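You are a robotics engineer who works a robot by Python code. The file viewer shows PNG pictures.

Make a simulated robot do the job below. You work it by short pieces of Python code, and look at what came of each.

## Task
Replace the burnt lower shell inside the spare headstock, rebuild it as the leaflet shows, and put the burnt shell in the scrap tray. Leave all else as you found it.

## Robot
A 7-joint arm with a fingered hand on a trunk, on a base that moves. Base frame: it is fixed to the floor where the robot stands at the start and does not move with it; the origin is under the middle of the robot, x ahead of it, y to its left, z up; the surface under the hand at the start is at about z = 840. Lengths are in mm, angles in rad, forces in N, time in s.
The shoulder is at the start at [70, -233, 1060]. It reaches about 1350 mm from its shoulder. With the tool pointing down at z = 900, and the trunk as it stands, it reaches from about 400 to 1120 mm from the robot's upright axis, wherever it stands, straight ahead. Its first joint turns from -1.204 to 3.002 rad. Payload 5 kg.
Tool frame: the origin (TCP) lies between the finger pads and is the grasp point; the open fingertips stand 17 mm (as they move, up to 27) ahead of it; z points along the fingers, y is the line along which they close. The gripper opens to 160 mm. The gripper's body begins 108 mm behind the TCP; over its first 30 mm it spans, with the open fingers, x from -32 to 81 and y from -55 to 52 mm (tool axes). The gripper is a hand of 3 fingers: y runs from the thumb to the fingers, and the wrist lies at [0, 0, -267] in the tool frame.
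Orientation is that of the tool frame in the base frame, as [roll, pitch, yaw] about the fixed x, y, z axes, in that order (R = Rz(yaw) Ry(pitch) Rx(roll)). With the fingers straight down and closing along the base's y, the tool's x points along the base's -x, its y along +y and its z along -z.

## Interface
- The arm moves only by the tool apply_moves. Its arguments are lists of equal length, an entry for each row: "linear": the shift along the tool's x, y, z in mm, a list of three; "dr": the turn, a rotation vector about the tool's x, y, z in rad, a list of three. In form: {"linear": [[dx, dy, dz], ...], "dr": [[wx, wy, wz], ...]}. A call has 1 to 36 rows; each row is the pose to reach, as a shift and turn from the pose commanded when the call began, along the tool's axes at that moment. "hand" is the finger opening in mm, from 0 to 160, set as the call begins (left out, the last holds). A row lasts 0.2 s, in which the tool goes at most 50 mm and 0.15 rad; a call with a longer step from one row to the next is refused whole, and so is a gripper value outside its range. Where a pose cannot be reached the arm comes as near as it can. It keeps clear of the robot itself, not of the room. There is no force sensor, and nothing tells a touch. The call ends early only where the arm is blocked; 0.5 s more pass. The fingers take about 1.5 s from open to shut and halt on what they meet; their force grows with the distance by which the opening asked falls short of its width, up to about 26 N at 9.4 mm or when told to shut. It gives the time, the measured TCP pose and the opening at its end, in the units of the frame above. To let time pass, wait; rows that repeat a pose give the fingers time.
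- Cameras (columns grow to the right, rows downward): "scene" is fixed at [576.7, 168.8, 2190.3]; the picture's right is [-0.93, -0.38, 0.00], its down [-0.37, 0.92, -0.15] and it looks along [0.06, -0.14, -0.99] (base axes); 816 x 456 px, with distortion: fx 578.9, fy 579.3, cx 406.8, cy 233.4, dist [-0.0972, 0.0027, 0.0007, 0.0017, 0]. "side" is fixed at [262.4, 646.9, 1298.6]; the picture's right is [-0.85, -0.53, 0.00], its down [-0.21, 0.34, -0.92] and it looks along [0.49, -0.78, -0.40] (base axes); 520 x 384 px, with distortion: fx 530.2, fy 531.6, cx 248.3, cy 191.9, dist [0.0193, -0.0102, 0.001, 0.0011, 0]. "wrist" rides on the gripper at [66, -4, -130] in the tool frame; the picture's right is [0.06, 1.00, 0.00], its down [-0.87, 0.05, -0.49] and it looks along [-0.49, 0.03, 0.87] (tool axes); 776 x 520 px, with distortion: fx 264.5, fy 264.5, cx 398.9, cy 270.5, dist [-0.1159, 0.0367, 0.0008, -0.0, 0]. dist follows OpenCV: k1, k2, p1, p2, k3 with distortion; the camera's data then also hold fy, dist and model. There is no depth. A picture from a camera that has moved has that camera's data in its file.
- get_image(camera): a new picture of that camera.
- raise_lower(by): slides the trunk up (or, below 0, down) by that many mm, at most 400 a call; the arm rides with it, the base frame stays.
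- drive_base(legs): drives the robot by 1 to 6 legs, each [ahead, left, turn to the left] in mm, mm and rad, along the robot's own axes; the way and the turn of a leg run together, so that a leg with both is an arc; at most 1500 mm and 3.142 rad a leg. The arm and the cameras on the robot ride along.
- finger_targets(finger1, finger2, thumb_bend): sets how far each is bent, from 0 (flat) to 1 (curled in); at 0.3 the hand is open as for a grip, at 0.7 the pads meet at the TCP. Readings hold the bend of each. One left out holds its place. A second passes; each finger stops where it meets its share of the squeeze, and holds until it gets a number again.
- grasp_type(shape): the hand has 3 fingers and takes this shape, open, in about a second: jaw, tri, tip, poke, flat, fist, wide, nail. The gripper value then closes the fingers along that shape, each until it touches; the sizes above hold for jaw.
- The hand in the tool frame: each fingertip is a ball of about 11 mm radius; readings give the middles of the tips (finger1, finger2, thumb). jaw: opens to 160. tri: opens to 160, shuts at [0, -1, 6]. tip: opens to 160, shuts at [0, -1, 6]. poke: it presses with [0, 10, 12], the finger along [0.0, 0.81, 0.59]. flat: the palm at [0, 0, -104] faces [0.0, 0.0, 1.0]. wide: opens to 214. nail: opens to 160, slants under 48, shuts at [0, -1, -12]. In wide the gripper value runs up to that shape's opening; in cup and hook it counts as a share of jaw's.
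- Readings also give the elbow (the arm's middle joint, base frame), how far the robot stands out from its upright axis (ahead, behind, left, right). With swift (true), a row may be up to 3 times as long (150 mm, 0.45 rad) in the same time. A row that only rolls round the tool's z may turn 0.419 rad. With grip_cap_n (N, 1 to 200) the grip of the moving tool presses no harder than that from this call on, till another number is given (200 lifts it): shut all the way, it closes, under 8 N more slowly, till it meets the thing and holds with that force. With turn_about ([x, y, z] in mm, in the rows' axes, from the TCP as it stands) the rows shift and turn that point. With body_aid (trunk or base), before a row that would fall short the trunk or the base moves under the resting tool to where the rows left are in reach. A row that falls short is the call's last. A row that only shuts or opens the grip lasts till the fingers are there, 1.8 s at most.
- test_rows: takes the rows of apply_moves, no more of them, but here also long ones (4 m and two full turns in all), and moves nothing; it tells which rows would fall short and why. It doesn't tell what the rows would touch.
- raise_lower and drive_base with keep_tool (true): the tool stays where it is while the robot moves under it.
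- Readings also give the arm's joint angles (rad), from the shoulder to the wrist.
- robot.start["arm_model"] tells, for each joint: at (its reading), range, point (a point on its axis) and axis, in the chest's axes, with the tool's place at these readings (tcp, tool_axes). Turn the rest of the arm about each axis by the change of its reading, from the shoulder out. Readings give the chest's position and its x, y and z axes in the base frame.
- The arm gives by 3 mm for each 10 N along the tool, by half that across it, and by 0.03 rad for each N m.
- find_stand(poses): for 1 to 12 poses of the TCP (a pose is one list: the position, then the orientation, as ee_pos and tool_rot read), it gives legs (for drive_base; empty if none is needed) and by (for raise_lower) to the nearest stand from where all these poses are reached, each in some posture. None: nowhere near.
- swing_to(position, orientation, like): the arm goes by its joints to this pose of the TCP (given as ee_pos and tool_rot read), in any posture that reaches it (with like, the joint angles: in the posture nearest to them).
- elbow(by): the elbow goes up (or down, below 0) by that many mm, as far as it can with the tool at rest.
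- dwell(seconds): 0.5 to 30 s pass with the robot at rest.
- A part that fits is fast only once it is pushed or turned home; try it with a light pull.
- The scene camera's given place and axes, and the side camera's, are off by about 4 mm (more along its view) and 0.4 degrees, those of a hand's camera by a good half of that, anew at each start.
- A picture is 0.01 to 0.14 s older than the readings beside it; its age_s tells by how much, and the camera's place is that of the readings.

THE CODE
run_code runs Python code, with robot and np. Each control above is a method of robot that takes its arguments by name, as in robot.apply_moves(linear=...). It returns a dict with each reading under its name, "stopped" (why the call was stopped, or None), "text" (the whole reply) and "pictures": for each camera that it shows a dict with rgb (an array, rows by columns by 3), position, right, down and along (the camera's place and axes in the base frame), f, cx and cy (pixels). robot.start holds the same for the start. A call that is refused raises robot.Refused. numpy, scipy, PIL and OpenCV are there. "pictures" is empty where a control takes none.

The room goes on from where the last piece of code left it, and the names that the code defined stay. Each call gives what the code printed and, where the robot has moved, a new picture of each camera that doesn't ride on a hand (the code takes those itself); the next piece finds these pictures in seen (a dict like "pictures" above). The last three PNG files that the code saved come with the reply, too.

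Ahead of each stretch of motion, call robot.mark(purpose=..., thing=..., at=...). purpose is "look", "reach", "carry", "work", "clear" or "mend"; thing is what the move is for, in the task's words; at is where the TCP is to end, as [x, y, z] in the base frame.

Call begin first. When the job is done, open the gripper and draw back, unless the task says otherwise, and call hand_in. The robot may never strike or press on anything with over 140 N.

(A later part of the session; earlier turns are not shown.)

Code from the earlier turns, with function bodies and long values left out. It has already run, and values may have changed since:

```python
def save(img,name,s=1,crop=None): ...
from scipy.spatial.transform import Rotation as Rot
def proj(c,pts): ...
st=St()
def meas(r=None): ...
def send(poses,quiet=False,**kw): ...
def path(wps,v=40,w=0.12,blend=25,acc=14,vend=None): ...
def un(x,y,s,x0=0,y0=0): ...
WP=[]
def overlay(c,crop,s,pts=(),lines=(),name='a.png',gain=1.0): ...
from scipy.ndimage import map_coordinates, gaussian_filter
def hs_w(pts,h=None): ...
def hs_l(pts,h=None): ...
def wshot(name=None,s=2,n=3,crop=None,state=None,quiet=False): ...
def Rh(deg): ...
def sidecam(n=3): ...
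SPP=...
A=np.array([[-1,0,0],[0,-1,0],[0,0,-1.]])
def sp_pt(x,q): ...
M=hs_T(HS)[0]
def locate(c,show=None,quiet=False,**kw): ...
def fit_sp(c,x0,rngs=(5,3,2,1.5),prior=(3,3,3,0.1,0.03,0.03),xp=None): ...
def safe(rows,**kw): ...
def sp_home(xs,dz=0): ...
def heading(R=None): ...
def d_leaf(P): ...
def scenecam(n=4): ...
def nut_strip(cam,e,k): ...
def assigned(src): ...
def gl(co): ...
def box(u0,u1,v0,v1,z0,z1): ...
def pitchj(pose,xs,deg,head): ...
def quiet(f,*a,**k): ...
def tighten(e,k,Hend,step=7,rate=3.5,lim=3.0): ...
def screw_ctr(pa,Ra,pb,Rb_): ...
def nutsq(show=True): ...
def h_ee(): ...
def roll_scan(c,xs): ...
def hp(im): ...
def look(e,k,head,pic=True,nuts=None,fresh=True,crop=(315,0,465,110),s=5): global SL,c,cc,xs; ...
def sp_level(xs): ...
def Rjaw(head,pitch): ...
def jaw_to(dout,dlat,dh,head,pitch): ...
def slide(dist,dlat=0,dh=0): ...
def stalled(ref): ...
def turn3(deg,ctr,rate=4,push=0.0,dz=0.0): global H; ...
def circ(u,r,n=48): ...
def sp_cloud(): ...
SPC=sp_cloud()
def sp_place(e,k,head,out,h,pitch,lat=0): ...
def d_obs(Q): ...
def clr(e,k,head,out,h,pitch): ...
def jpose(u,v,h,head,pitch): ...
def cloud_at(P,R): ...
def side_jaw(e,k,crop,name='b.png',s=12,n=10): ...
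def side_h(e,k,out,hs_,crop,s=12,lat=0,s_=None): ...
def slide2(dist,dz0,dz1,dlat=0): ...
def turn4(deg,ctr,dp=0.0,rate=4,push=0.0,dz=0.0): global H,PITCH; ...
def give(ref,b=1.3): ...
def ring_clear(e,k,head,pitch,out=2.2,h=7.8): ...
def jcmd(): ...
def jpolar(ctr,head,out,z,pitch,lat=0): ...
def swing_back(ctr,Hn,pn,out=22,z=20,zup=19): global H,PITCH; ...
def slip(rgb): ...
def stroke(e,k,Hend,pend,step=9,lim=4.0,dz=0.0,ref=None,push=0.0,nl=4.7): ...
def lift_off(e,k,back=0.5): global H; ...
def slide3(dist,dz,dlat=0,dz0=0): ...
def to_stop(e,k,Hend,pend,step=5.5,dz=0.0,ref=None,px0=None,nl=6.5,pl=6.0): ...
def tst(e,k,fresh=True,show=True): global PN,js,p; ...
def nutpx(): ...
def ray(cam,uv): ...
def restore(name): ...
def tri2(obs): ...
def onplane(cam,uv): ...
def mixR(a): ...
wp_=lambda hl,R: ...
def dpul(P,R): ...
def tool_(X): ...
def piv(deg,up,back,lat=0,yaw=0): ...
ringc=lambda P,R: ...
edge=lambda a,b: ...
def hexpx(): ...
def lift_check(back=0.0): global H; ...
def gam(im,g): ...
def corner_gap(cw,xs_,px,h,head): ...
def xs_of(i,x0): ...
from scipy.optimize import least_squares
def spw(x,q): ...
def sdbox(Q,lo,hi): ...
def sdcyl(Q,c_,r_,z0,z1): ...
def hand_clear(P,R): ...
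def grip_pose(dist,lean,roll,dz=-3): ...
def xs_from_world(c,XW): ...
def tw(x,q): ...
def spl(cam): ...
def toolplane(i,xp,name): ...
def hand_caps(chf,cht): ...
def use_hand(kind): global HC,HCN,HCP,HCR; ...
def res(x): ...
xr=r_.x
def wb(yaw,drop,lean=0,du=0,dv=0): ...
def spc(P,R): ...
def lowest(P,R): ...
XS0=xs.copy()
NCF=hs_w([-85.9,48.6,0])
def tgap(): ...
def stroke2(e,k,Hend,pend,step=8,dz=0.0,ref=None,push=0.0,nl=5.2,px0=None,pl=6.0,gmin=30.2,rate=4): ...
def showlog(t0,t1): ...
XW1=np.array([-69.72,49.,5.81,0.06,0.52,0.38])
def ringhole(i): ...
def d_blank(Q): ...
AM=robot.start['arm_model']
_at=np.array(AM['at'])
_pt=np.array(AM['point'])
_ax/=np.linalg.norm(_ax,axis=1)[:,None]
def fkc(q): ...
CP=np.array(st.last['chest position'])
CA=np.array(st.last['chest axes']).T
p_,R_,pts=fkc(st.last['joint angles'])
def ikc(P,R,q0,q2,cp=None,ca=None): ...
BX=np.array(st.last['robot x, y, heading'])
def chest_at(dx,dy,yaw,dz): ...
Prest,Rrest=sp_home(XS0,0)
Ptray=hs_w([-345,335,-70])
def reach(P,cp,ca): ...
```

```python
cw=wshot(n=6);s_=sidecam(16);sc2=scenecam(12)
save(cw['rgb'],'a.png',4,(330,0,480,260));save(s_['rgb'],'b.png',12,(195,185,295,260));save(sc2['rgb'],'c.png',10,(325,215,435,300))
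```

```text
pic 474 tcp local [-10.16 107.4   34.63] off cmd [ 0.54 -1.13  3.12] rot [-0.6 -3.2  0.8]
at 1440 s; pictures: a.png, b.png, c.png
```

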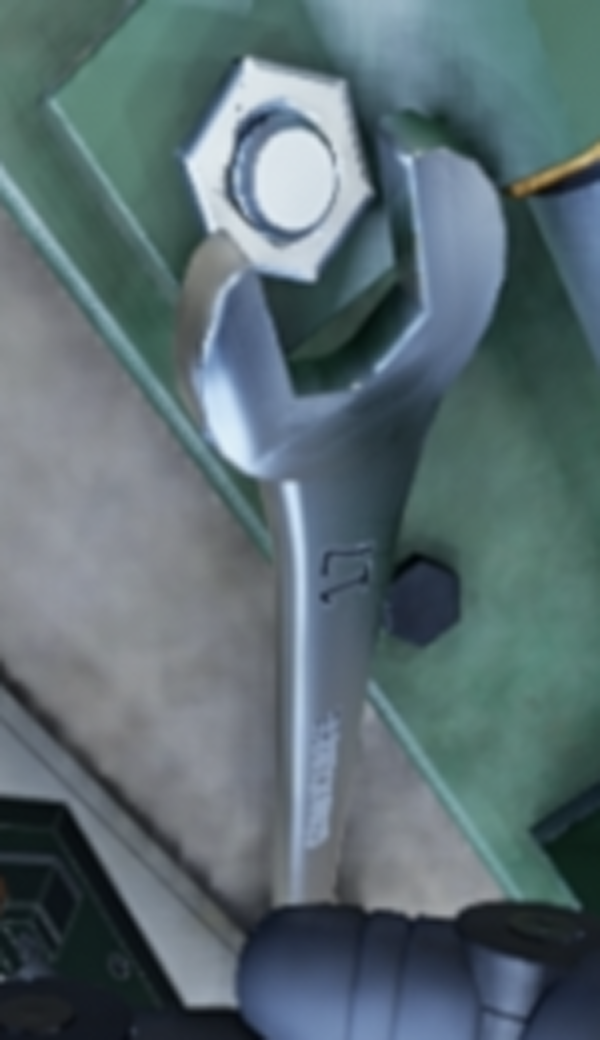

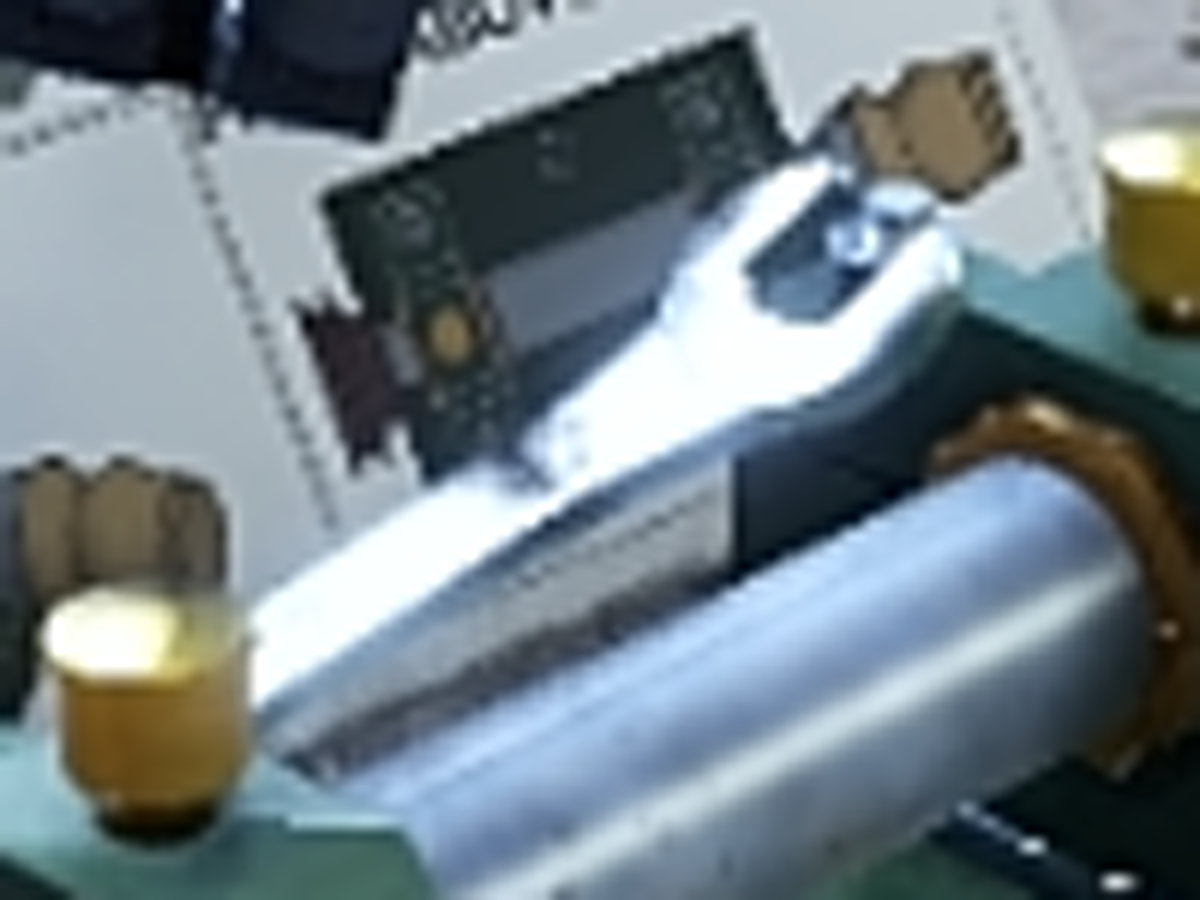

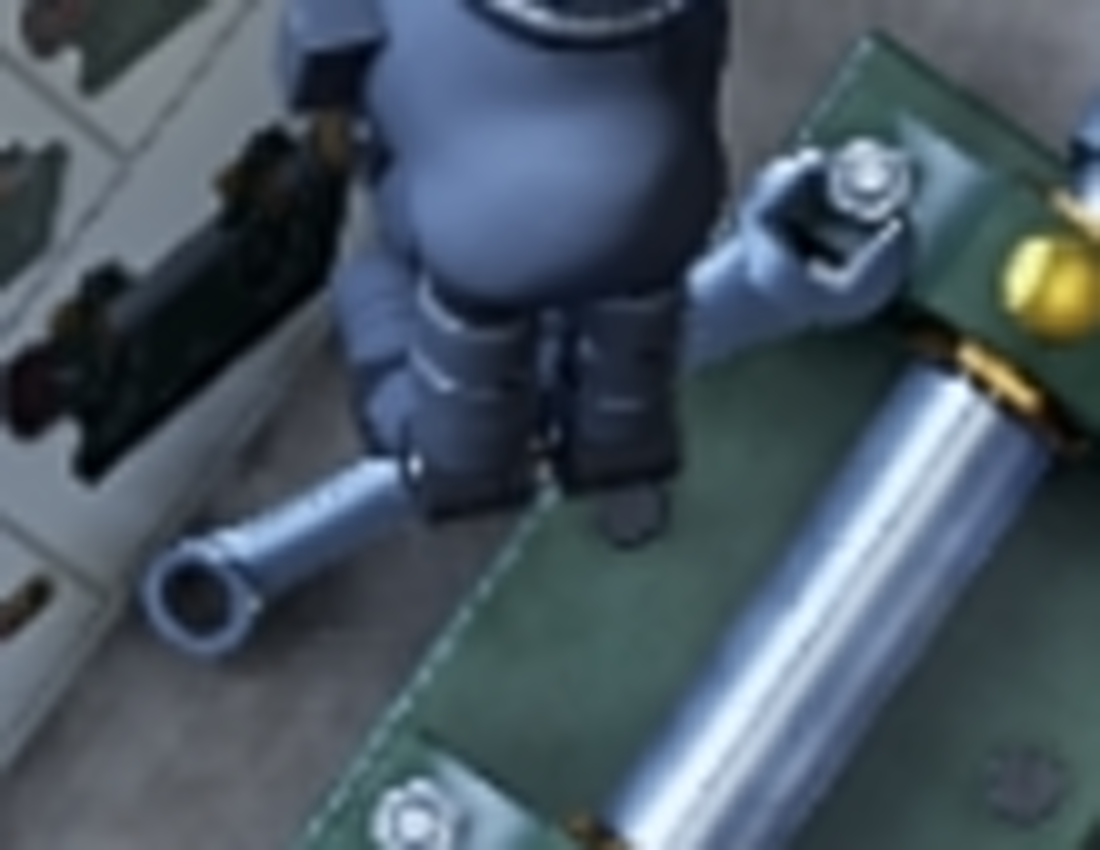

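```python
c=cw;c['sm']=[gaussian_filter(c['rgb'][...,k_].astype(float),0.5) for k_ in range(3)];cc=locate(c,nuts=())
obs=[(sc2,un(200,597,10,325,215),SPP['ring']),(sc2,un(897,218,10,325,215),SPP['tipN']),(sc2,un(848,272,10,325,215),SPP['corN']),
     (s_,un(828,165,12,195,185),SPP['tipF']),(s_,un(928,226,12,195,185),SPP['tipN']),(s_,un(742,270,12,195,185),SPP['corF']),(s_,un(828,322,12,195,185),SPP['corN']),
     (cc,un(414,155,4,330,0),SPP['tipN']),(cc,un(428,313,4,330,0),SPP['corN']),(cc,un(293,394,4,330,0),SPP['corF']),(cc,un(250,265,4,330,0),SPP['tipF']),(cc,un(346,572,4,330,0),SPP['one']+[-3,0,0])]
def res(x): return np.concatenate([proj(cam,[spw(x,q)])[0]-uv for cam,uv,q in obs])
r_=least_squares(res,XW1,loss='soft_l1');XW=r_.x;print(XW[:3],np.round(res(XW).reshape(-1,2),1).tolist())
Rs_=M@Rot.from_rotvec(XW[3:]).as_matrix();axj=-Rs_[:,0];Rl=M.T@Rs_
print('dir',np.degrees(np.arctan2(Rl[1,0],Rl[0,0])),'slope',np.degrees(np.arcsin(axj[2])),'roll',np.degrees(np.arcsin(Rl[2,1])),'ring',hs_l(spw(XW,[-296,189,-82.7])))
print({n:round(float(d_obs(hs_l(np.array([spw(XW,q) for q in Q])))['flat']),1) for n,Q in SPC.items()},d_leaf(hs_l(np.array([spw(XW,q) for q in SPC['ring']]))).min())
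use_hand('jaw')
for dist in(82,78,74):
    for roll in(0,4):
        P,R=grip_pose(dist,26,roll,dz=3.0);print(dist,roll,np.round(hs_l(P)),{k:v[0] for k,v in hand_clear(P,R).items()},np.round(np.degrees(Rot.from_matrix(R.T@Rs_@A.T).as_rotvec()),1))
use_hand('open');print(hand_clear(st.p,st.R),hand_clear(st.p+[0,0,25],st.R))
```

```text
fit: tcp shift [ 1.71 -0.23 -0.59] rot [-0.53  1.36  2.74] n 243 md 0.26
[-70.75  48.27   7.1 ] [[1.1, 0.4], [0.0, 1.2], [-0.6, 1.1], [0.6, 0.2], [0.1, 0.1], [-0.0, -0.1], [-0.2, 0.3], [1.2, -0.4], [-0.1, -0.5], [-0.1, 0.5], [-0.8, 0.2], [-0.6, 0.6]]
dir 28.960524080837345 slope 30.45619152790745 roll 12.89539029189512 ring [ 68.2  124.34 -86.52]
{'head': 0.6, 'shank': 7.8, 'ring': 48.4} 0.1387033472795136
82 0 [ -7.  81. -32.] {'Pblk': 2.4, 'Cblk': 46.5, 'nuts': 6.1, 'oil': 33.4, 'spin': 9.3, 'base': 9.8, 'leaf': 31.0} [15.   4.4 -0.6]
82 4 [ -7.  81. -32.] {'Pblk': 2.0, 'Cblk': 45.7, 'nuts': 2.9, 'oil': 30.2, 'spin': 6.1, 'base': 8.2, 'leaf': 35.0} [11.   4.4 -0.7]
78 0 [-10.  79. -30.] {'Pblk': 5.8, 'Cblk': 43.5, 'nuts': 8.9, 'oil': 33.8, 'spin': 8.1, 'base': 11.8, 'leaf': 33.4} [15.   4.4 -0.6]
78 4 [-10.  79. -30.] {'Pblk': 5.1, 'Cblk': 42.7, 'nuts': 6.2, 'oil': 30.7, 'spin': 5.2, 'base': 10.2, 'leaf': 37.4} [11.   4.4 -0.7]
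74 0 [-13.  78. -28.] {'Pblk': 9.3, 'Cblk': 40.5, 'nuts': 11.9, 'oil': 34.4, 'spin': 7.1, 'base': 13.9, 'leaf': 35.8} [15.   4.4 -0.6]
74 4 [-13.  77. -28.] {'Pblk': 8.3, 'Cblk': 39.7, 'nuts': 9.6, 'oil': 31.5, 'spin': 4.4, 'base': 12.3, 'leaf': 39.8} [11.   4.4 -0.7]
{'Pblk': (30.0, np.str_('f1')), 'Cblk': (93.5, np.str_('f1')), 'nuts': (26.1, np.str_('f2')), 'oil': (33.6, np.str_('f1')), 'spin': (32.7, np.str_('f1')), 'base': (94.9, np.str_('f1')), 'leaf': (1.3, np.str_('th'))} {'Pblk': (50.0, np.str_('f1')), 'Cblk': (103.8, np.str_('f1')), 'nuts': (49.5, np.str_('f2')), 'oil': (42.3, np.str_('f1')), 'spin': (55.7, np.str_('f1')), 'base': (119.9, np.str_('f1')), 'leaf': (13.8, np.str_('th'))}
at 1440 s; pictures: none, as the robot has not moved
```

```python
PG,Rg=grip_pose(77,27,4,dz=3.0);off=np.array([-0.5,1.0,2.8]);PGc=PG-off-[0,0,2.0]
HV=PGc+[0,0,88]
robot.mark(purpose='mend',thing='spanner',at=list(PGc))
r=safe(path([(HV,Rg,14)],v=14,acc=7,w=0.08),quiet=True)
use_hand('open');print(hand_clear(st.p+off,st.R))
st.last=robot.grasp_type(shape='jaw')
rows=path([(PGc-Rg[:,2]*66+[0,0,14],Rg,4),(PGc-Rg[:,2]*45,Rg,10),(PGc-Rg[:,2]*20,Rg,10)],v=4,acc=5,blend=8)
use_hand('open');print([min(v[0] for v in hand_clear(P+off,R).values()) for P,R in rows])
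use_hand('jaw');print([min(v[0] for v in hand_clear(P+off,R).values()) for P,R in rows])
r=safe(rows,hand=28,grip_cap_n=6)
c=wshot(n=5)
c['sm']=[gaussian_filter(c['rgb'][...,k_].astype(float),0.5) for k_ in range(3)]
x0=xs_from_world(c,XW-[0,0,4,0,0,0]);print(x0[:3],np.degrees(x0[3:]))
x_,uv,ln,md=fit_sp(c,x0,rngs=(5,4,2.5,2,1.5),prior=(3,3,2,0.03,0.02,0.04));print(x_[:3],np.degrees(x_[3:]),md,[sp_pt(x_,[-480+d_,188,-82.7]) for d_ in(61,76,91)])
overlay(c,(280,0,520,400),3,pts=[uv],lines=ln,name='sp.png')
```

```text
{'Pblk': (24.0, np.str_('f2')), 'Cblk': (80.1, np.str_('f1')), 'nuts': (44.2, np.str_('f2')), 'oil': (18.6, np.str_('f2')), 'spin': (22.6, np.str_('f2')), 'base': (91.4, np.str_('f2')), 'leaf': (42.7, np.str_('th'))}
[15.6, 12.4, 9.3, 6.4, 3.8, 1.5, -0.4, -1.7, -4.5, -10.8, -13.3, -20.9, -20.3, -22.4, -25.0, -25.7]
[49.2, 45.7, 42.2, 38.8, 35.5, 32.2, 29.0, 26.0, 23.2, 19.1, 14.7, 10.4, 6.9, 4.3, 3.0, 3.8]
t 1447.2 pos [683.7  68.1 919.3] H [ -0.12  78.21 919.3 ] err [-0.54  1.28  1.16] rot err [-4.5  0.6  2.9] open 27.9 stop None
   tips [[15.0, 25.3, 6.5], [-15.0, 24.0, 6.3], [0.1, -26.1, 5.1]] q [1.874, 0.113, -2.436, 1.415, -1.307, 0.51, 0.23]
pic 475 tcp local [ -1.85  82.81 -15.09] off cmd [0.96 0.32 1.82] rot [-4.9 -0.4  2.8]
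[76.81 -1.65 19.2 ] [10.75  3.23 -0.5 ]
[79.63 -3.55 19.36] [10.68  3.07 -0.86] 0.3590117259462612 [array([18.77, -1.22, 23.22]), array([ 3.79, -1.07, 24.04]), array([-11.19,  -0.92,  24.86])]
at 1447 s; pictures: scene, side, sp.png
```

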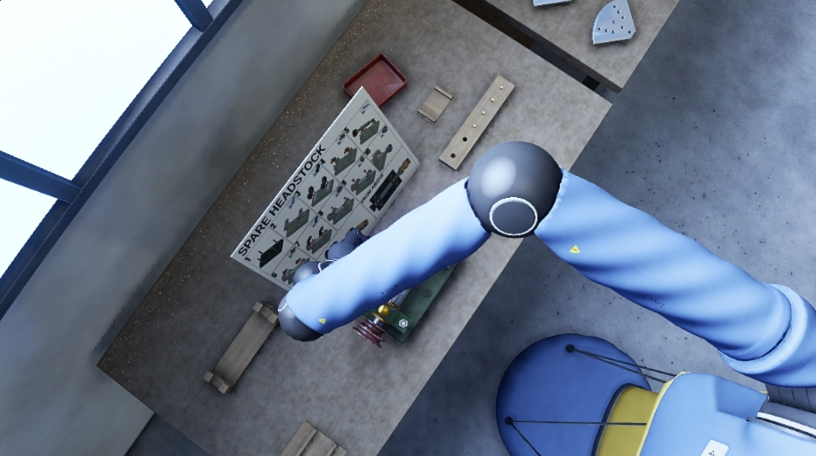

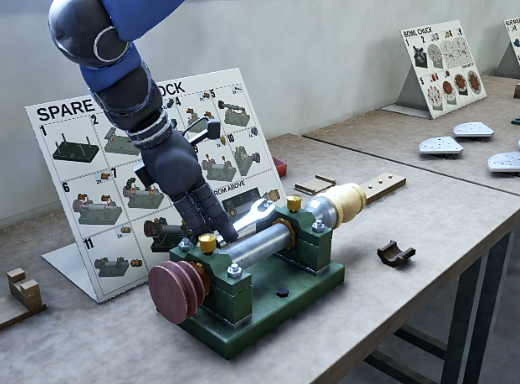

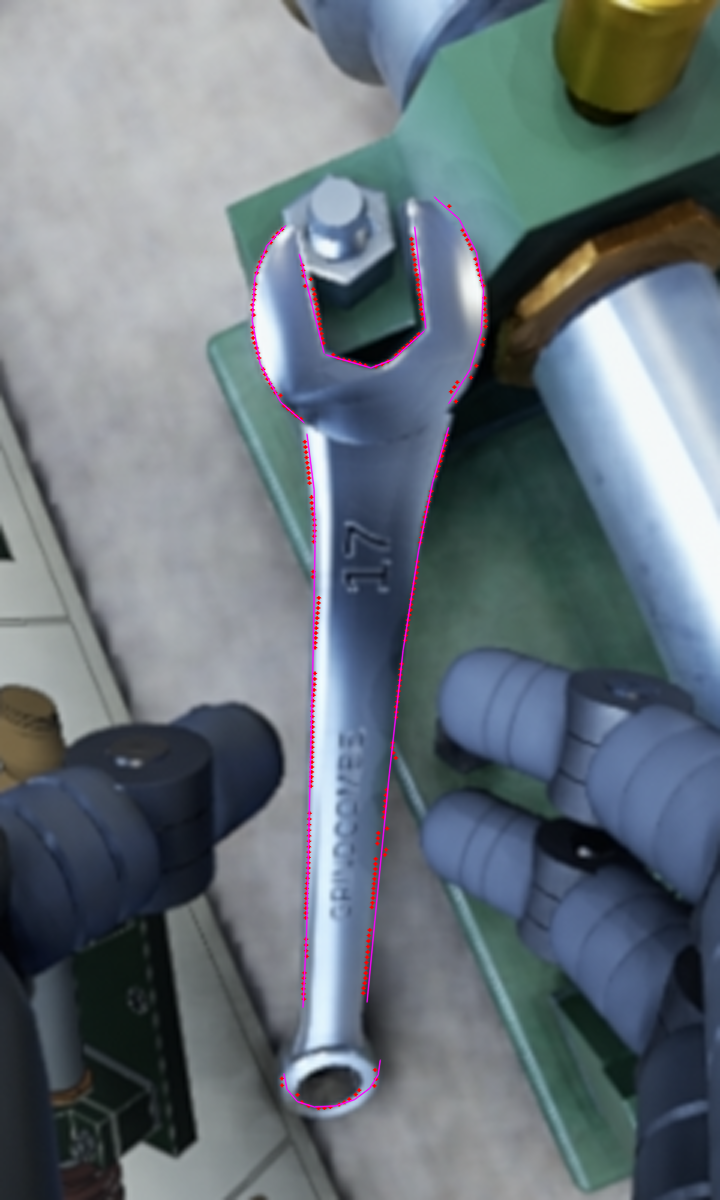

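```python
P=st.p+st.R@np.array([3.8,-0.4,18.8])
r=safe(path([(P,st.R,7)],v=7,acc=4),hand=26,grip_cap_n=6,quiet=True)
c=wshot(n=4);c['sm']=[gaussian_filter(c['rgb'][...,k_].astype(float),0.5) for k_ in range(3)]
x0=x_.copy();x0[:3]-=[3.8,-0.4,18.8]
x_,uv,ln,md=fit_sp(c,x0,rngs=(4,2.5,2,1.5),prior=(3,3,2,0.03,0.02,0.04));print(x_[:3],np.degrees(x_[3:]),md,[sp_pt(x_,[-480+d_,188,-82.7]) for d_ in(61,76,91)])
a1=c['rgb'][0:420,300:500];zz=sp_pt(x_,[-480+76,188,-82.7])[2]
if 2.5<zz<6.3:
    r=send([(st.p,st.R)]*7,hand=0,grip_cap_n=6)
    c=wshot(n=4)
save(np.concatenate([a1,c['rgb'][0:420,300:500]],1),'a.png',3)
s_=sidecam(8);save(s_['rgb'],'b.png',12,(195,180,295,255))
```

```text
pic 476 tcp local [-12.96  76.82 -28.59] off cmd [ 1.07 -1.41  3.27] rot [-4.  -0.9  1.7]
[74.93 -3.13 -0.5 ] [10.43  3.02 -0.31] 0.3827424948544008 [array([14.04, -1.36,  3.24]), array([-0.94, -1.35,  4.03]), array([-15.92,  -1.34,   4.82])]
t 1450.9 pos [675.7  56.4 904.9] H [-13.29  72.96 904.9 ] err [-1.96 -0.37  1.72] rot err [-4.5  0.6  2.9] open 7.9 stop None
   tips [[15.0, 11.6, 5.1], [-14.4, 10.2, 5.6], [0.8, -11.9, 2.8]] q [1.862, 0.134, -2.438, 1.436, -1.293, 0.482, 0.243]
pic 477 tcp local [-13.02  76.86 -28.79] off cmd [ 1.01 -1.37  3.07] rot [-3.8 -1.1  1.6]
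at 1452 s; pictures: scene, side, a.png, b.png
```

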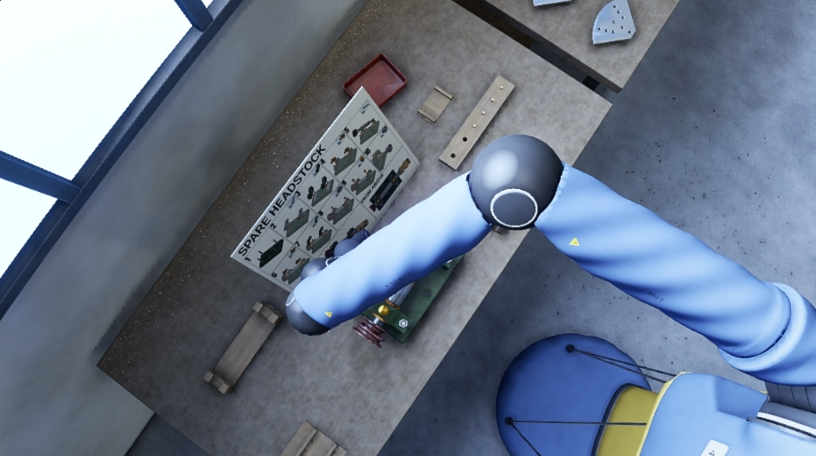

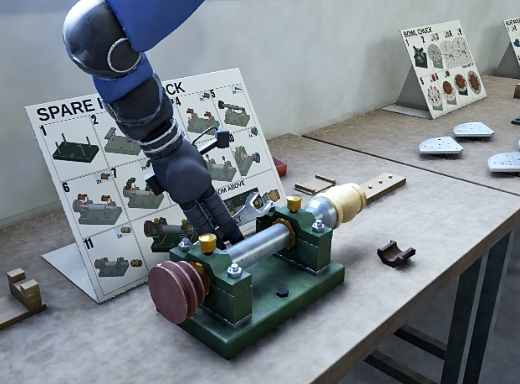

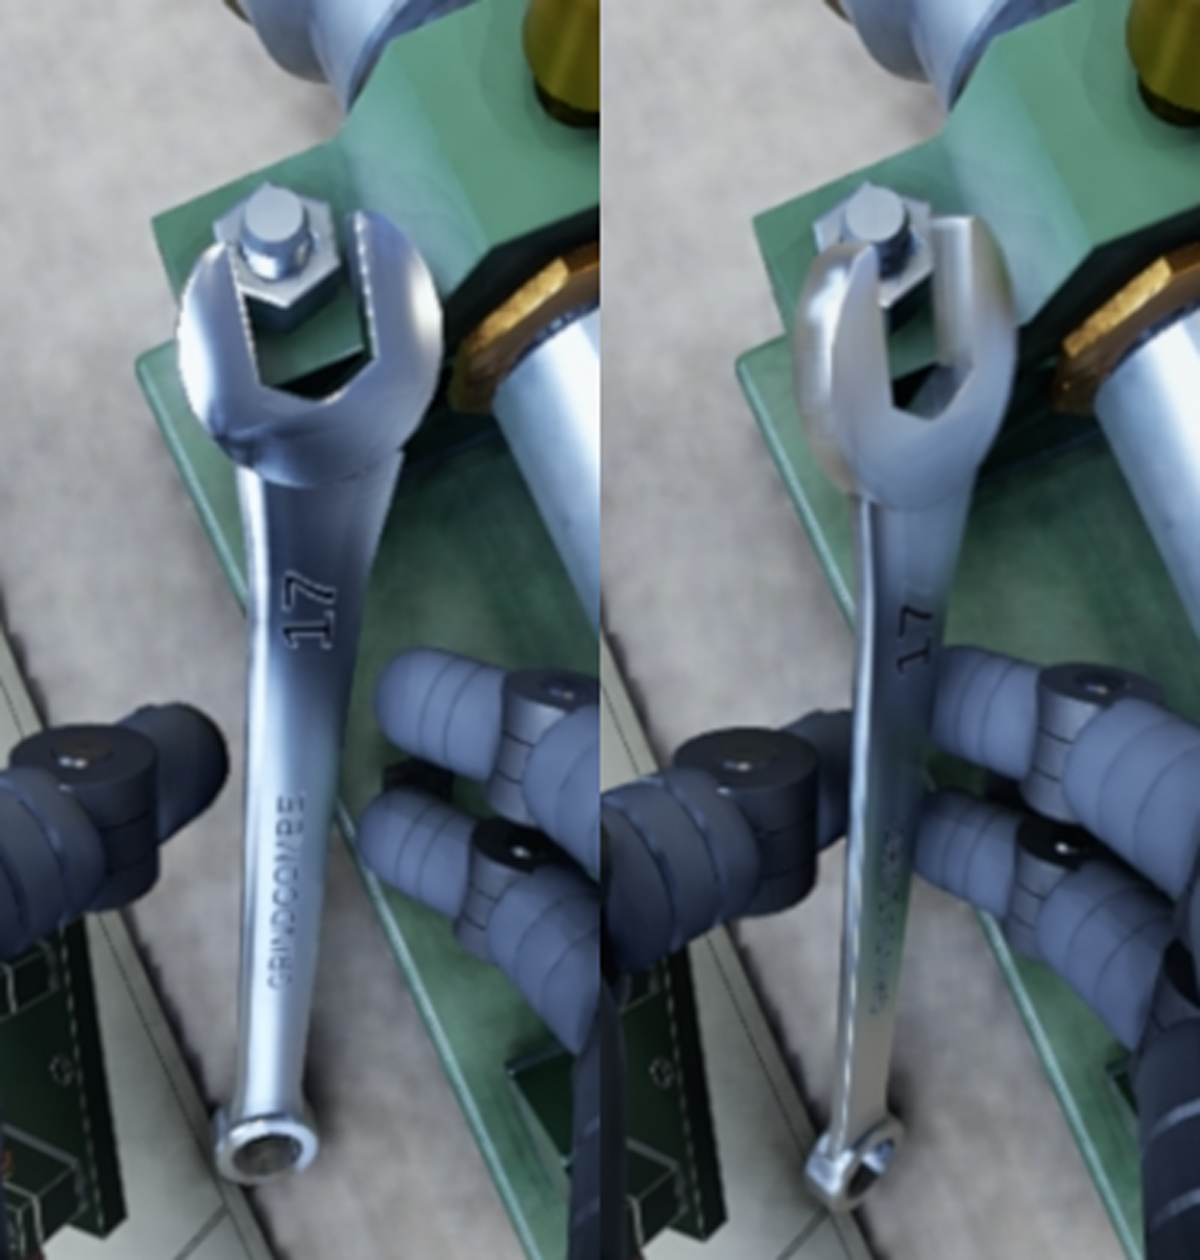

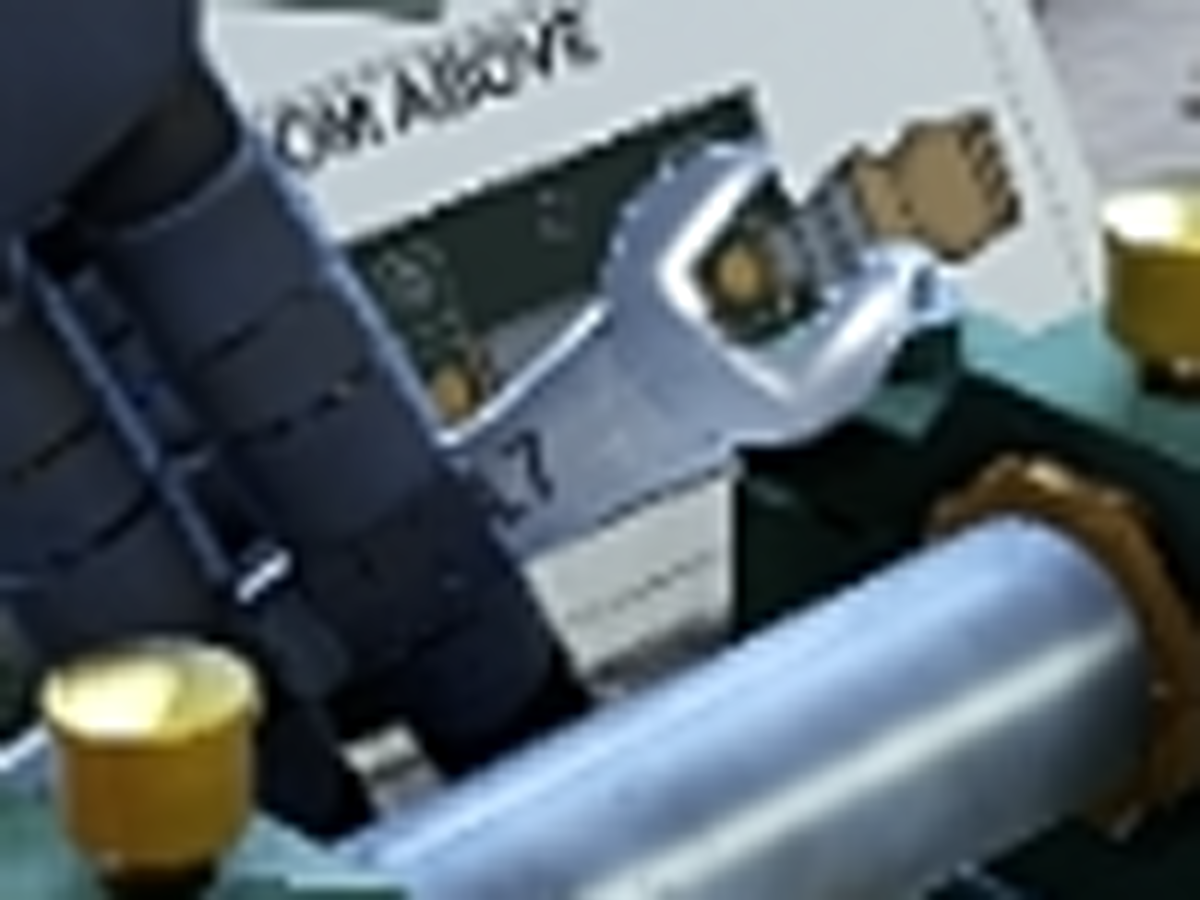

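```python
p0=st.p.copy();up=-st.R[:,2]
robot.mark(purpose='mend',thing='spanner',at=list(p0+up*10))
r=send([(p0+up*z_,st.R) for z_ in(0,0,0.3,1,2.3,4.3,6.8,8.8,10)],hand=0,grip_cap_n=6)
cw=wshot(n=6);s_=sidecam(16)
save(cw['rgb'],'a.png',3,(280,0,520,420));save(s_['rgb'],'b.png',12,(195,180,295,255));print(st.last['fingertips'])
```

```text
t 1454.1 pos [677.5  61.5 914.7] H [ -7.92  73.61 914.7 ] err [-2.63  0.87  2.63] rot err [-4.5  0.6  2.9] open 0.1 stop None
   tips [[14.5, 6.1, 5.0], [-15.1, 7.5, 5.9], [0.1, -8.0, 2.7]] q [1.871, 0.127, -2.433, 1.431, -1.304, 0.494, 0.236]
pic 478 tcp local [ -9.52  79.83 -20.78] off cmd [0.21 0.01 2.19] rot [-4.6 -1.4  1.3]
[[14.5, 6.1, 5.0], [-15.1, 7.5, 5.9], [0.1, -8.0, 2.7]]
at 1454 s; pictures: scene, side, a.png, b.png
```

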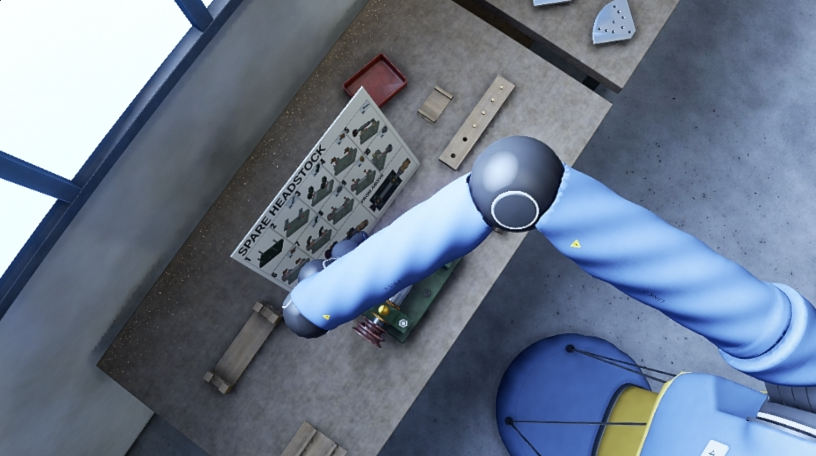

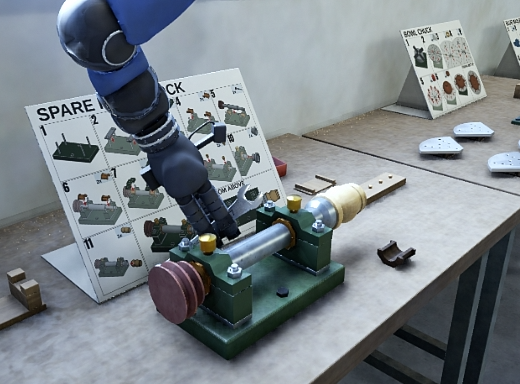

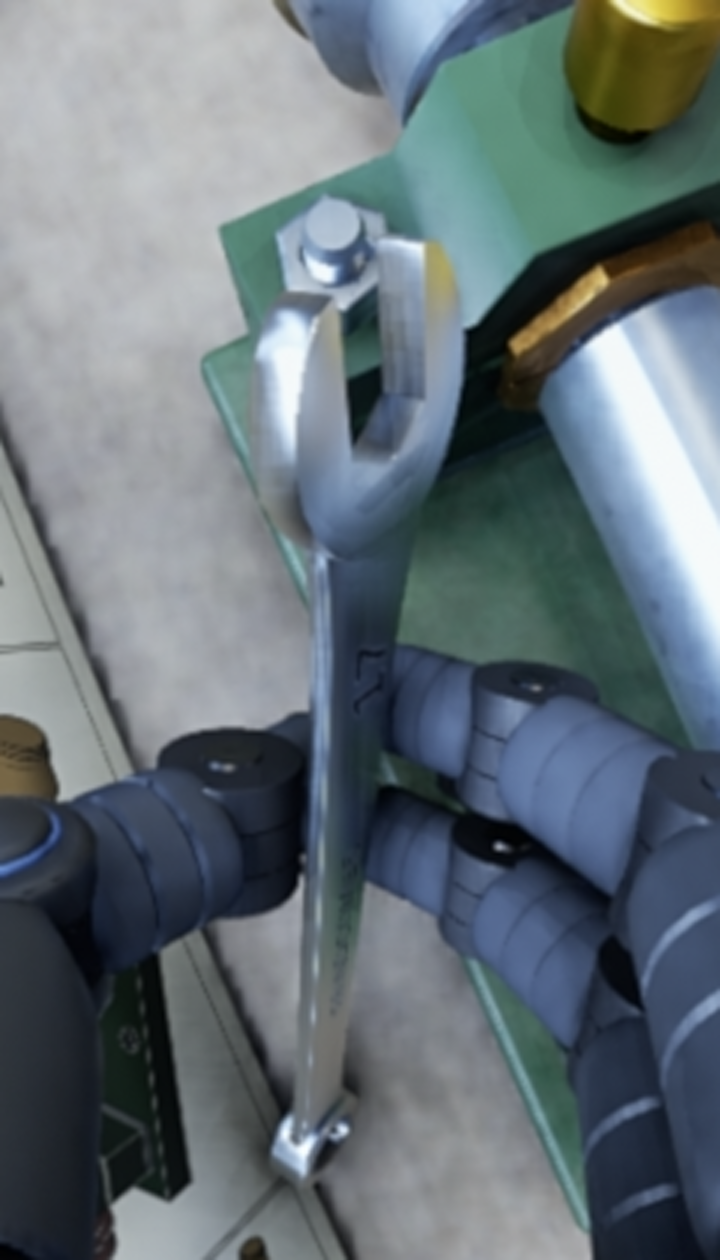

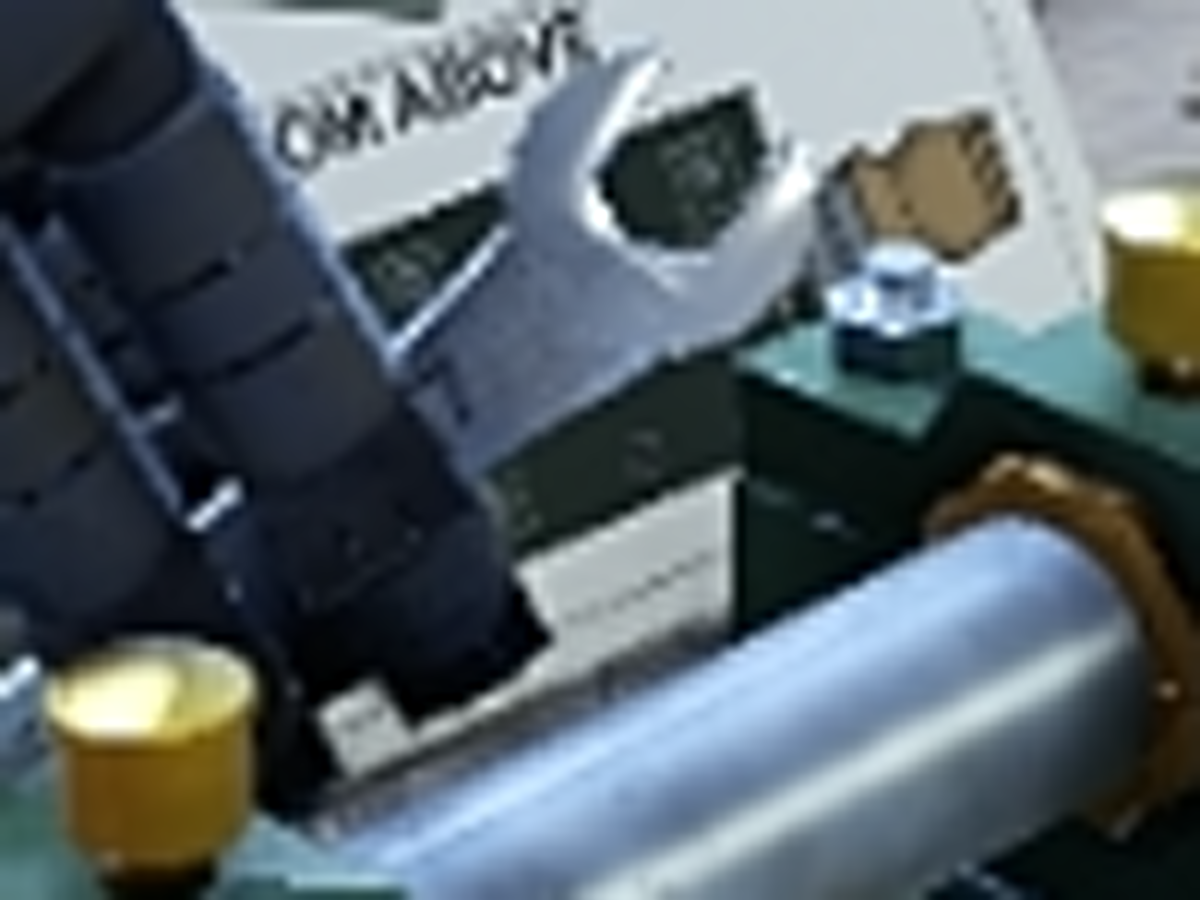

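```python
obs=[(cw,un(335,298,3,280,0),SPP['tipF']),(cw,un(425,241,3,280,0),SPP['tipN']),(cw,un(352,457,3,280,0),SPP['corF']),(cw,un(423,398,3,280,0),SPP['corN']),(cw,un(335,1138,3,280,0),SPP['ring'])]
obs_s=[(s_,un(662,58,12,195,180),SPP['tipF']),(s_,un(793,150,12,195,180),SPP['tipN']),(s_,un(594,182,12,195,180),SPP['corF']),(s_,un(700,262,12,195,180),SPP['corN'])]
def res(x): return np.concatenate([proj(cam,[tw(x,q)])[0]-uv for cam,uv,q in obs+obs_s])
r_=least_squares(res,xr,loss='soft_l1');xr=r_.x
print(xr[:3],Rot.from_rotvec(xr[3:]).as_euler('xyz',degrees=True),np.round(res(xr).reshape(-1,2),1).tolist())
Wr=np.array([tw(xr,q) for q in SPC['ring']]);RCP=Wr[Wr[:,2].argmin()];print('ring contact',hs_l(RCP),'leaf',d_leaf(hs_l(Wr)).min())
dd=hs_l(tw(xr,[-296,188,-82.7]))-hs_l(tw(xr,[-480,188,-82.7]));DIR=np.degrees(np.arctan2(dd[1],dd[0]));print('dir',DIR,'slope',np.degrees(np.arcsin(-dd[2]/184)))
HC=hand_caps([(9,5,11),(29,-11,11),(47,-46,13),(42,-105,15)],[(-8,4,11),(-24,-14,11),(-50,-45,14),(-35,-105,16)])
HCP=np.array([h_[1] for h_ in HC],float);HCR=np.array([h_[2] for h_ in HC],float);HCN=np.array([h_[0] for h_ in HC])
P00,R00=st.p.copy(),st.R.copy();off=cw['tcp']-st.p;RCc=RCP-off
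lat=cw['R'][:,1].copy();lat[2]=0;lat/=np.linalg.norm(lat)
YW=min(np.arange(24,38,.5),key=lambda y_:abs(hs_l(wb(y_,0,2)[0]+off)[1]-130));print(YW)
cl=[]
for a in[(YW,0,2,du) for du in(0,40,70,90,110,150)]:
    P,R=wb(*a);hc=hand_clear(P+off,R);cl.append(min(v[0] for v in hc.values()));print(a,np.round(hs_l(P+off)),{k:v[0] for k,v in hc.items()})
if min(cl)>2 and abs(YW-DIR)<6:
    ss=[(1-np.cos(np.pi*i/12))/2 for i in range(1,13)]
    rows=[wb(YW*s,0,2*s) for s in ss]
    robot.mark(purpose='mend',thing='spanner',at=list(rows[-1][0]))
    r=safe(rows)
    c=wshot(n=4);s_=sidecam(6)
    save(np.concatenate([WP[459]['rgb'][0:420,300:500],c['rgb'][0:420,300:500]],1),'a.png',3);save(s_['rgb'],'b.png',6,(130,150,300,280))
```

```text
[ 68.23  -3.33 -24.11] [58.51 10.65 -0.01] [[-0.3, 0.2], [-0.2, -0.4], [0.3, 1.1], [0.2, -0.1], [-0.2, 0.1], [1.2, 0.0], [0.7, -0.5], [0.4, 0.0], [1.1, -0.1]]
ring contact [ 73.08 129.11 -97.52] leaf 0.17539798193202483
dir 29.98807165057706 slope 37.76122181757793
31.5
(np.float64(31.5), 0, 2, 0) [-23. 130. -21.] {'Pblk': 43.3, 'Cblk': 38.5, 'nuts': 46.0, 'oil': 66.1, 'spin': 51.0, 'base': 40.4, 'leaf': 10.5}
(np.float64(31.5), 0, 2, 40) [ 17. 130. -21.] {'Pblk': 12.8, 'Cblk': 71.9, 'nuts': 17.8, 'oil': 54.7, 'spin': 51.0, 'base': 40.4, 'leaf': 11.2}
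(np.float64(31.5), 0, 2, 70) [ 47. 130. -21.] {'Pblk': 5.6, 'Cblk': 99.2, 'nuts': 7.5, 'oil': 53.8, 'spin': 44.0, 'base': 40.4, 'leaf': 11.7}
(np.float64(31.5), 0, 2, 90) [ 67. 130. -21.] {'Pblk': 5.6, 'Cblk': 118.1, 'nuts': 9.9, 'oil': 55.1, 'spin': 44.0, 'base': 40.4, 'leaf': 12.0}
(np.float64(31.5), 0, 2, 110) [ 87. 130. -21.] {'Pblk': 11.6, 'Cblk': 137.3, 'nuts': 11.4, 'oil': 56.1, 'spin': 44.0, 'base': 40.4, 'leaf': 12.3}
(np.float64(31.5), 0, 2, 150) [127. 130. -21.] {'Pblk': 24.8, 'Cblk': 175.8, 'nuts': 33.4, 'oil': 68.0, 'spin': 44.0, 'base': 44.8, 'leaf': 13.0}
t 1456.8 pos [726.2  37.5 915. ] H [-20.7  126.37 915.  ] err [-0.27  0.94  2.66] rot err [-2.2 -1.8 -1.3] open 0.1 stop None
   tips [[14.5, 6.1, 5.0], [-15.1, 7.5, 5.9], [0.1, -8.0, 2.7]] q [1.901, 0.101, -2.492, 1.485, -1.236, 0.269, -0.187]
pic 479 tcp local [-20.77 129.54 -20.49] off cmd [ 2.52 -0.7   2.22] rot [-2.8  0.1 -3.5]
at 1457 s; pictures: scene, side, a.png, b.png
```

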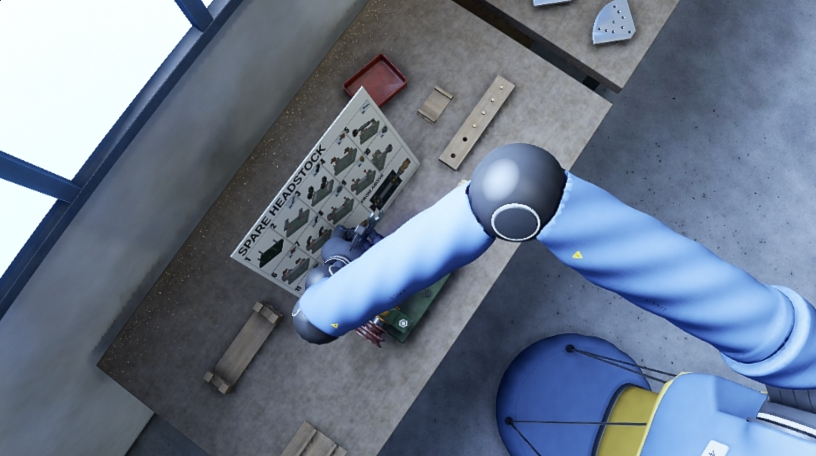

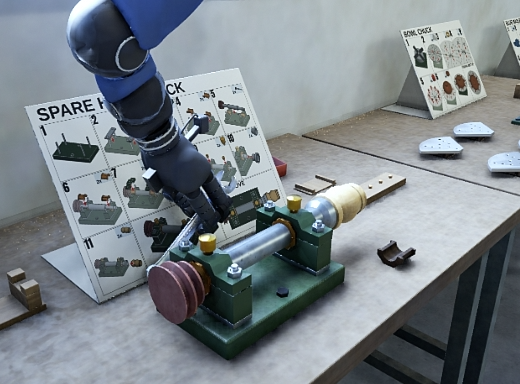

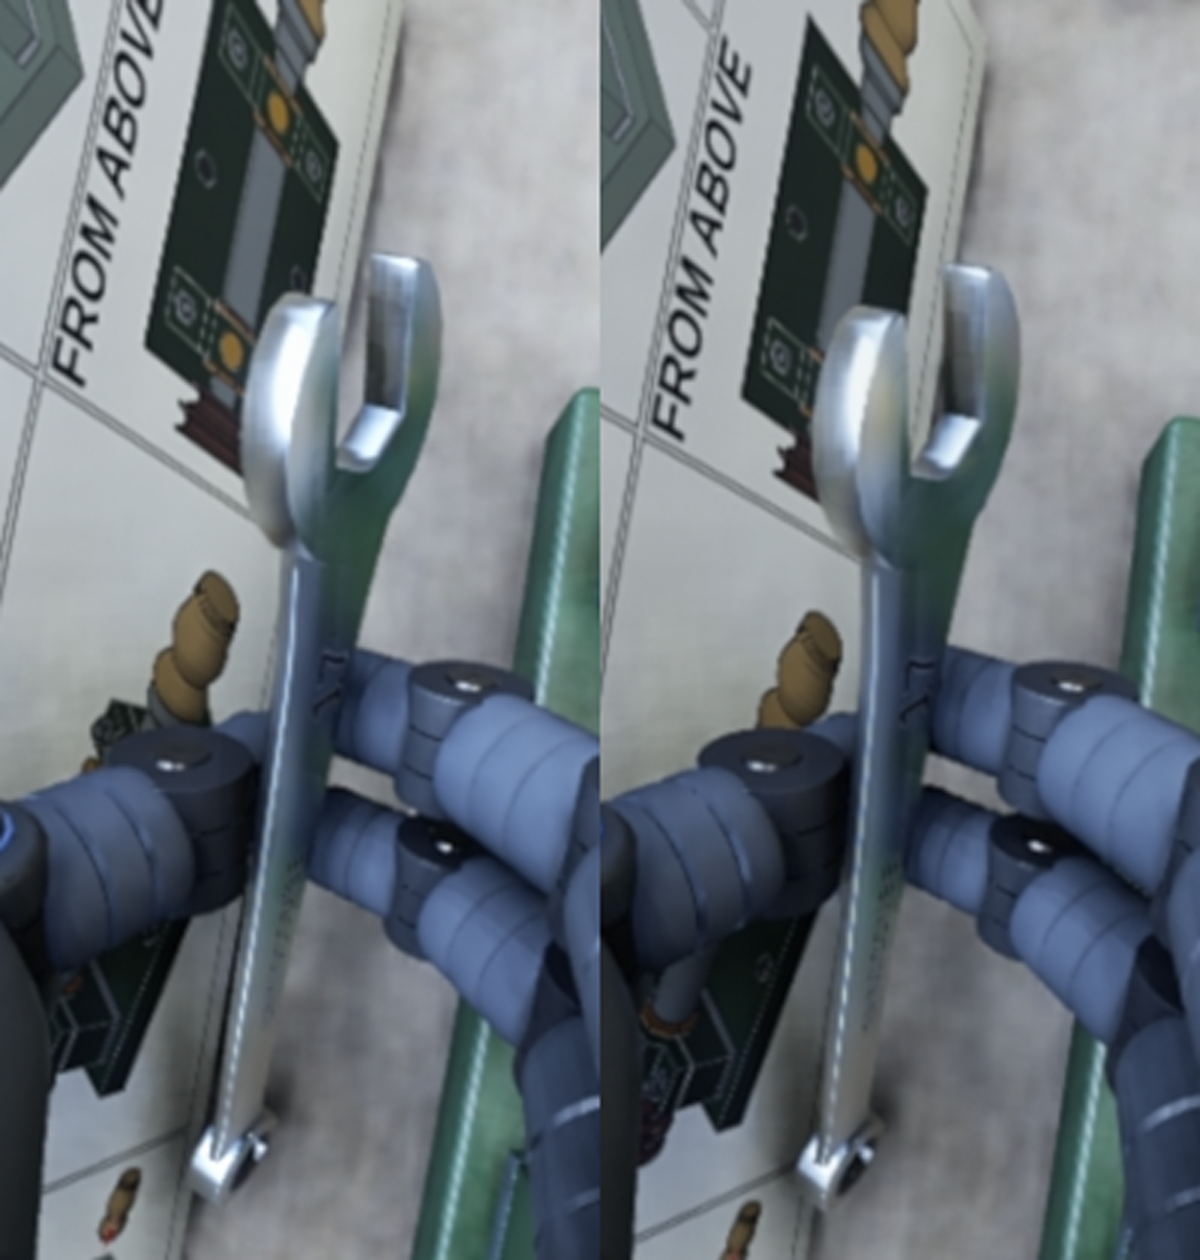

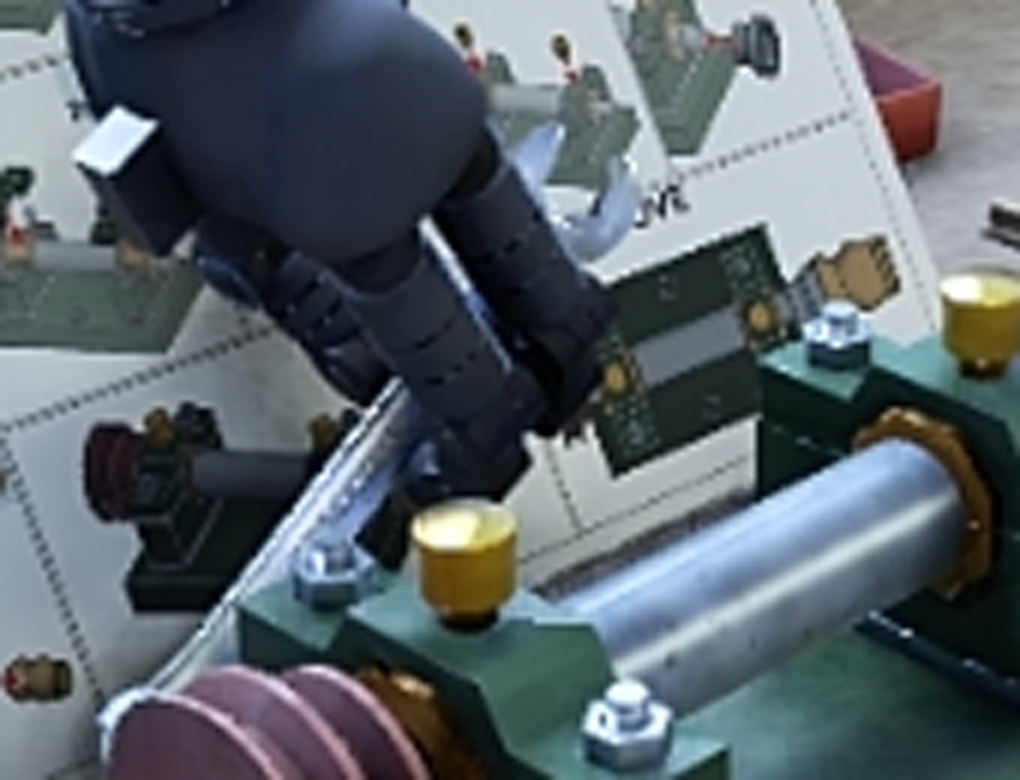

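```python
DR=max(d_ for d_ in np.arange(20,34,.25) if lowest(*wb(YW+7,d_,3,340,-28))>843.5);print(DR,hs_l(wb(YW+7,DR,3,340,-28)[0]))
wps=[(*wb(YW,0,2,45,-1.2),9),(*wb(YW,0,2,183,-2),13),(*wb(YW+2,4,2,243,-8),13),(*wb(YW+5,16,2.5,301,-20),11),(*wb(YW+7,DR,3,340,-28),8)]
rows=path(wps,v=9,acc=2.5,blend=25,w=0.04)
print(len(rows),min([min(v[0] for v in hand_clear(P+off,R).values()) for P,R in rows]))
robot.mark(purpose='mend',thing='spanner',at=list(rows[-1][0]))
r=safe(rows)
c=wshot(n=3);a0=c['rgb'][0:420,280:520]
if abs(st.last['opening'])<3:
    p0=st.p.copy();R0=st.R.copy()
    r=send([(p0,R0)]*2,hand=9,quiet=True)
    r=send([(p0+R0@np.array([0,y_,0])+[0,0,0.5],R0) for y_ in(-1,-3,-5,-6)],hand=40,quiet=True)
    RGn=Rh(heading()+2);HV=st.p+[0,0,64]-RGn[:,0]*24
    r=safe(path([(st.p+[0,0,25],RGn,14),(HV,RGn,18)],v=16,acc=8,blend=10))
    c=wshot('w.png',2,n=4)
save(np.concatenate([a0,c['rgb'][0:420,280:520]],1),'a.png',3)
```

```text
27.75 [293.19 118.88 -76.12]
34 4.4
t 1463.9 pos [782.2 348.7 861.1] H [295.21 113.06 861.1 ] err [-1.13  0.59  2.18] rot err [-4.6 -2.5 -2.8] open 0.1 stop None
   tips [[14.5, 6.1, 5.0], [-15.1, 5.9, 5.1], [0.1, -8.0, 2.7]] q [1.698, -0.021, -2.157, 1.182, -1.087, 0.258, -0.284]
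pic 480 tcp local [293.85 118.67 -72.3 ] off cmd [ 0.66 -0.21  3.82] rot [-4.4 -5.3 -3. ]
t 1467.9 pos [787.2 374.4 924.9] H [321.39 112.33 924.9 ] err [-2.34  2.56  1.14] rot err [-1.   0.6 -2. ] open 39.8 stop None
   tips [[15.3, 30.8, 6.2], [-14.9, 30.5, 5.6], [0.0, -32.3, 5.1]] q [1.751, -0.04, -2.117, 1.124, -1.136, 0.387, -0.363]
pic 481 tcp local [318.97 119.43  -9.24] off cmd [ 1.27 -0.42  2.05] rot [-2.9 -0.5 -2. ]
at 1468 s; pictures: scene, side, w.png, a.png
```

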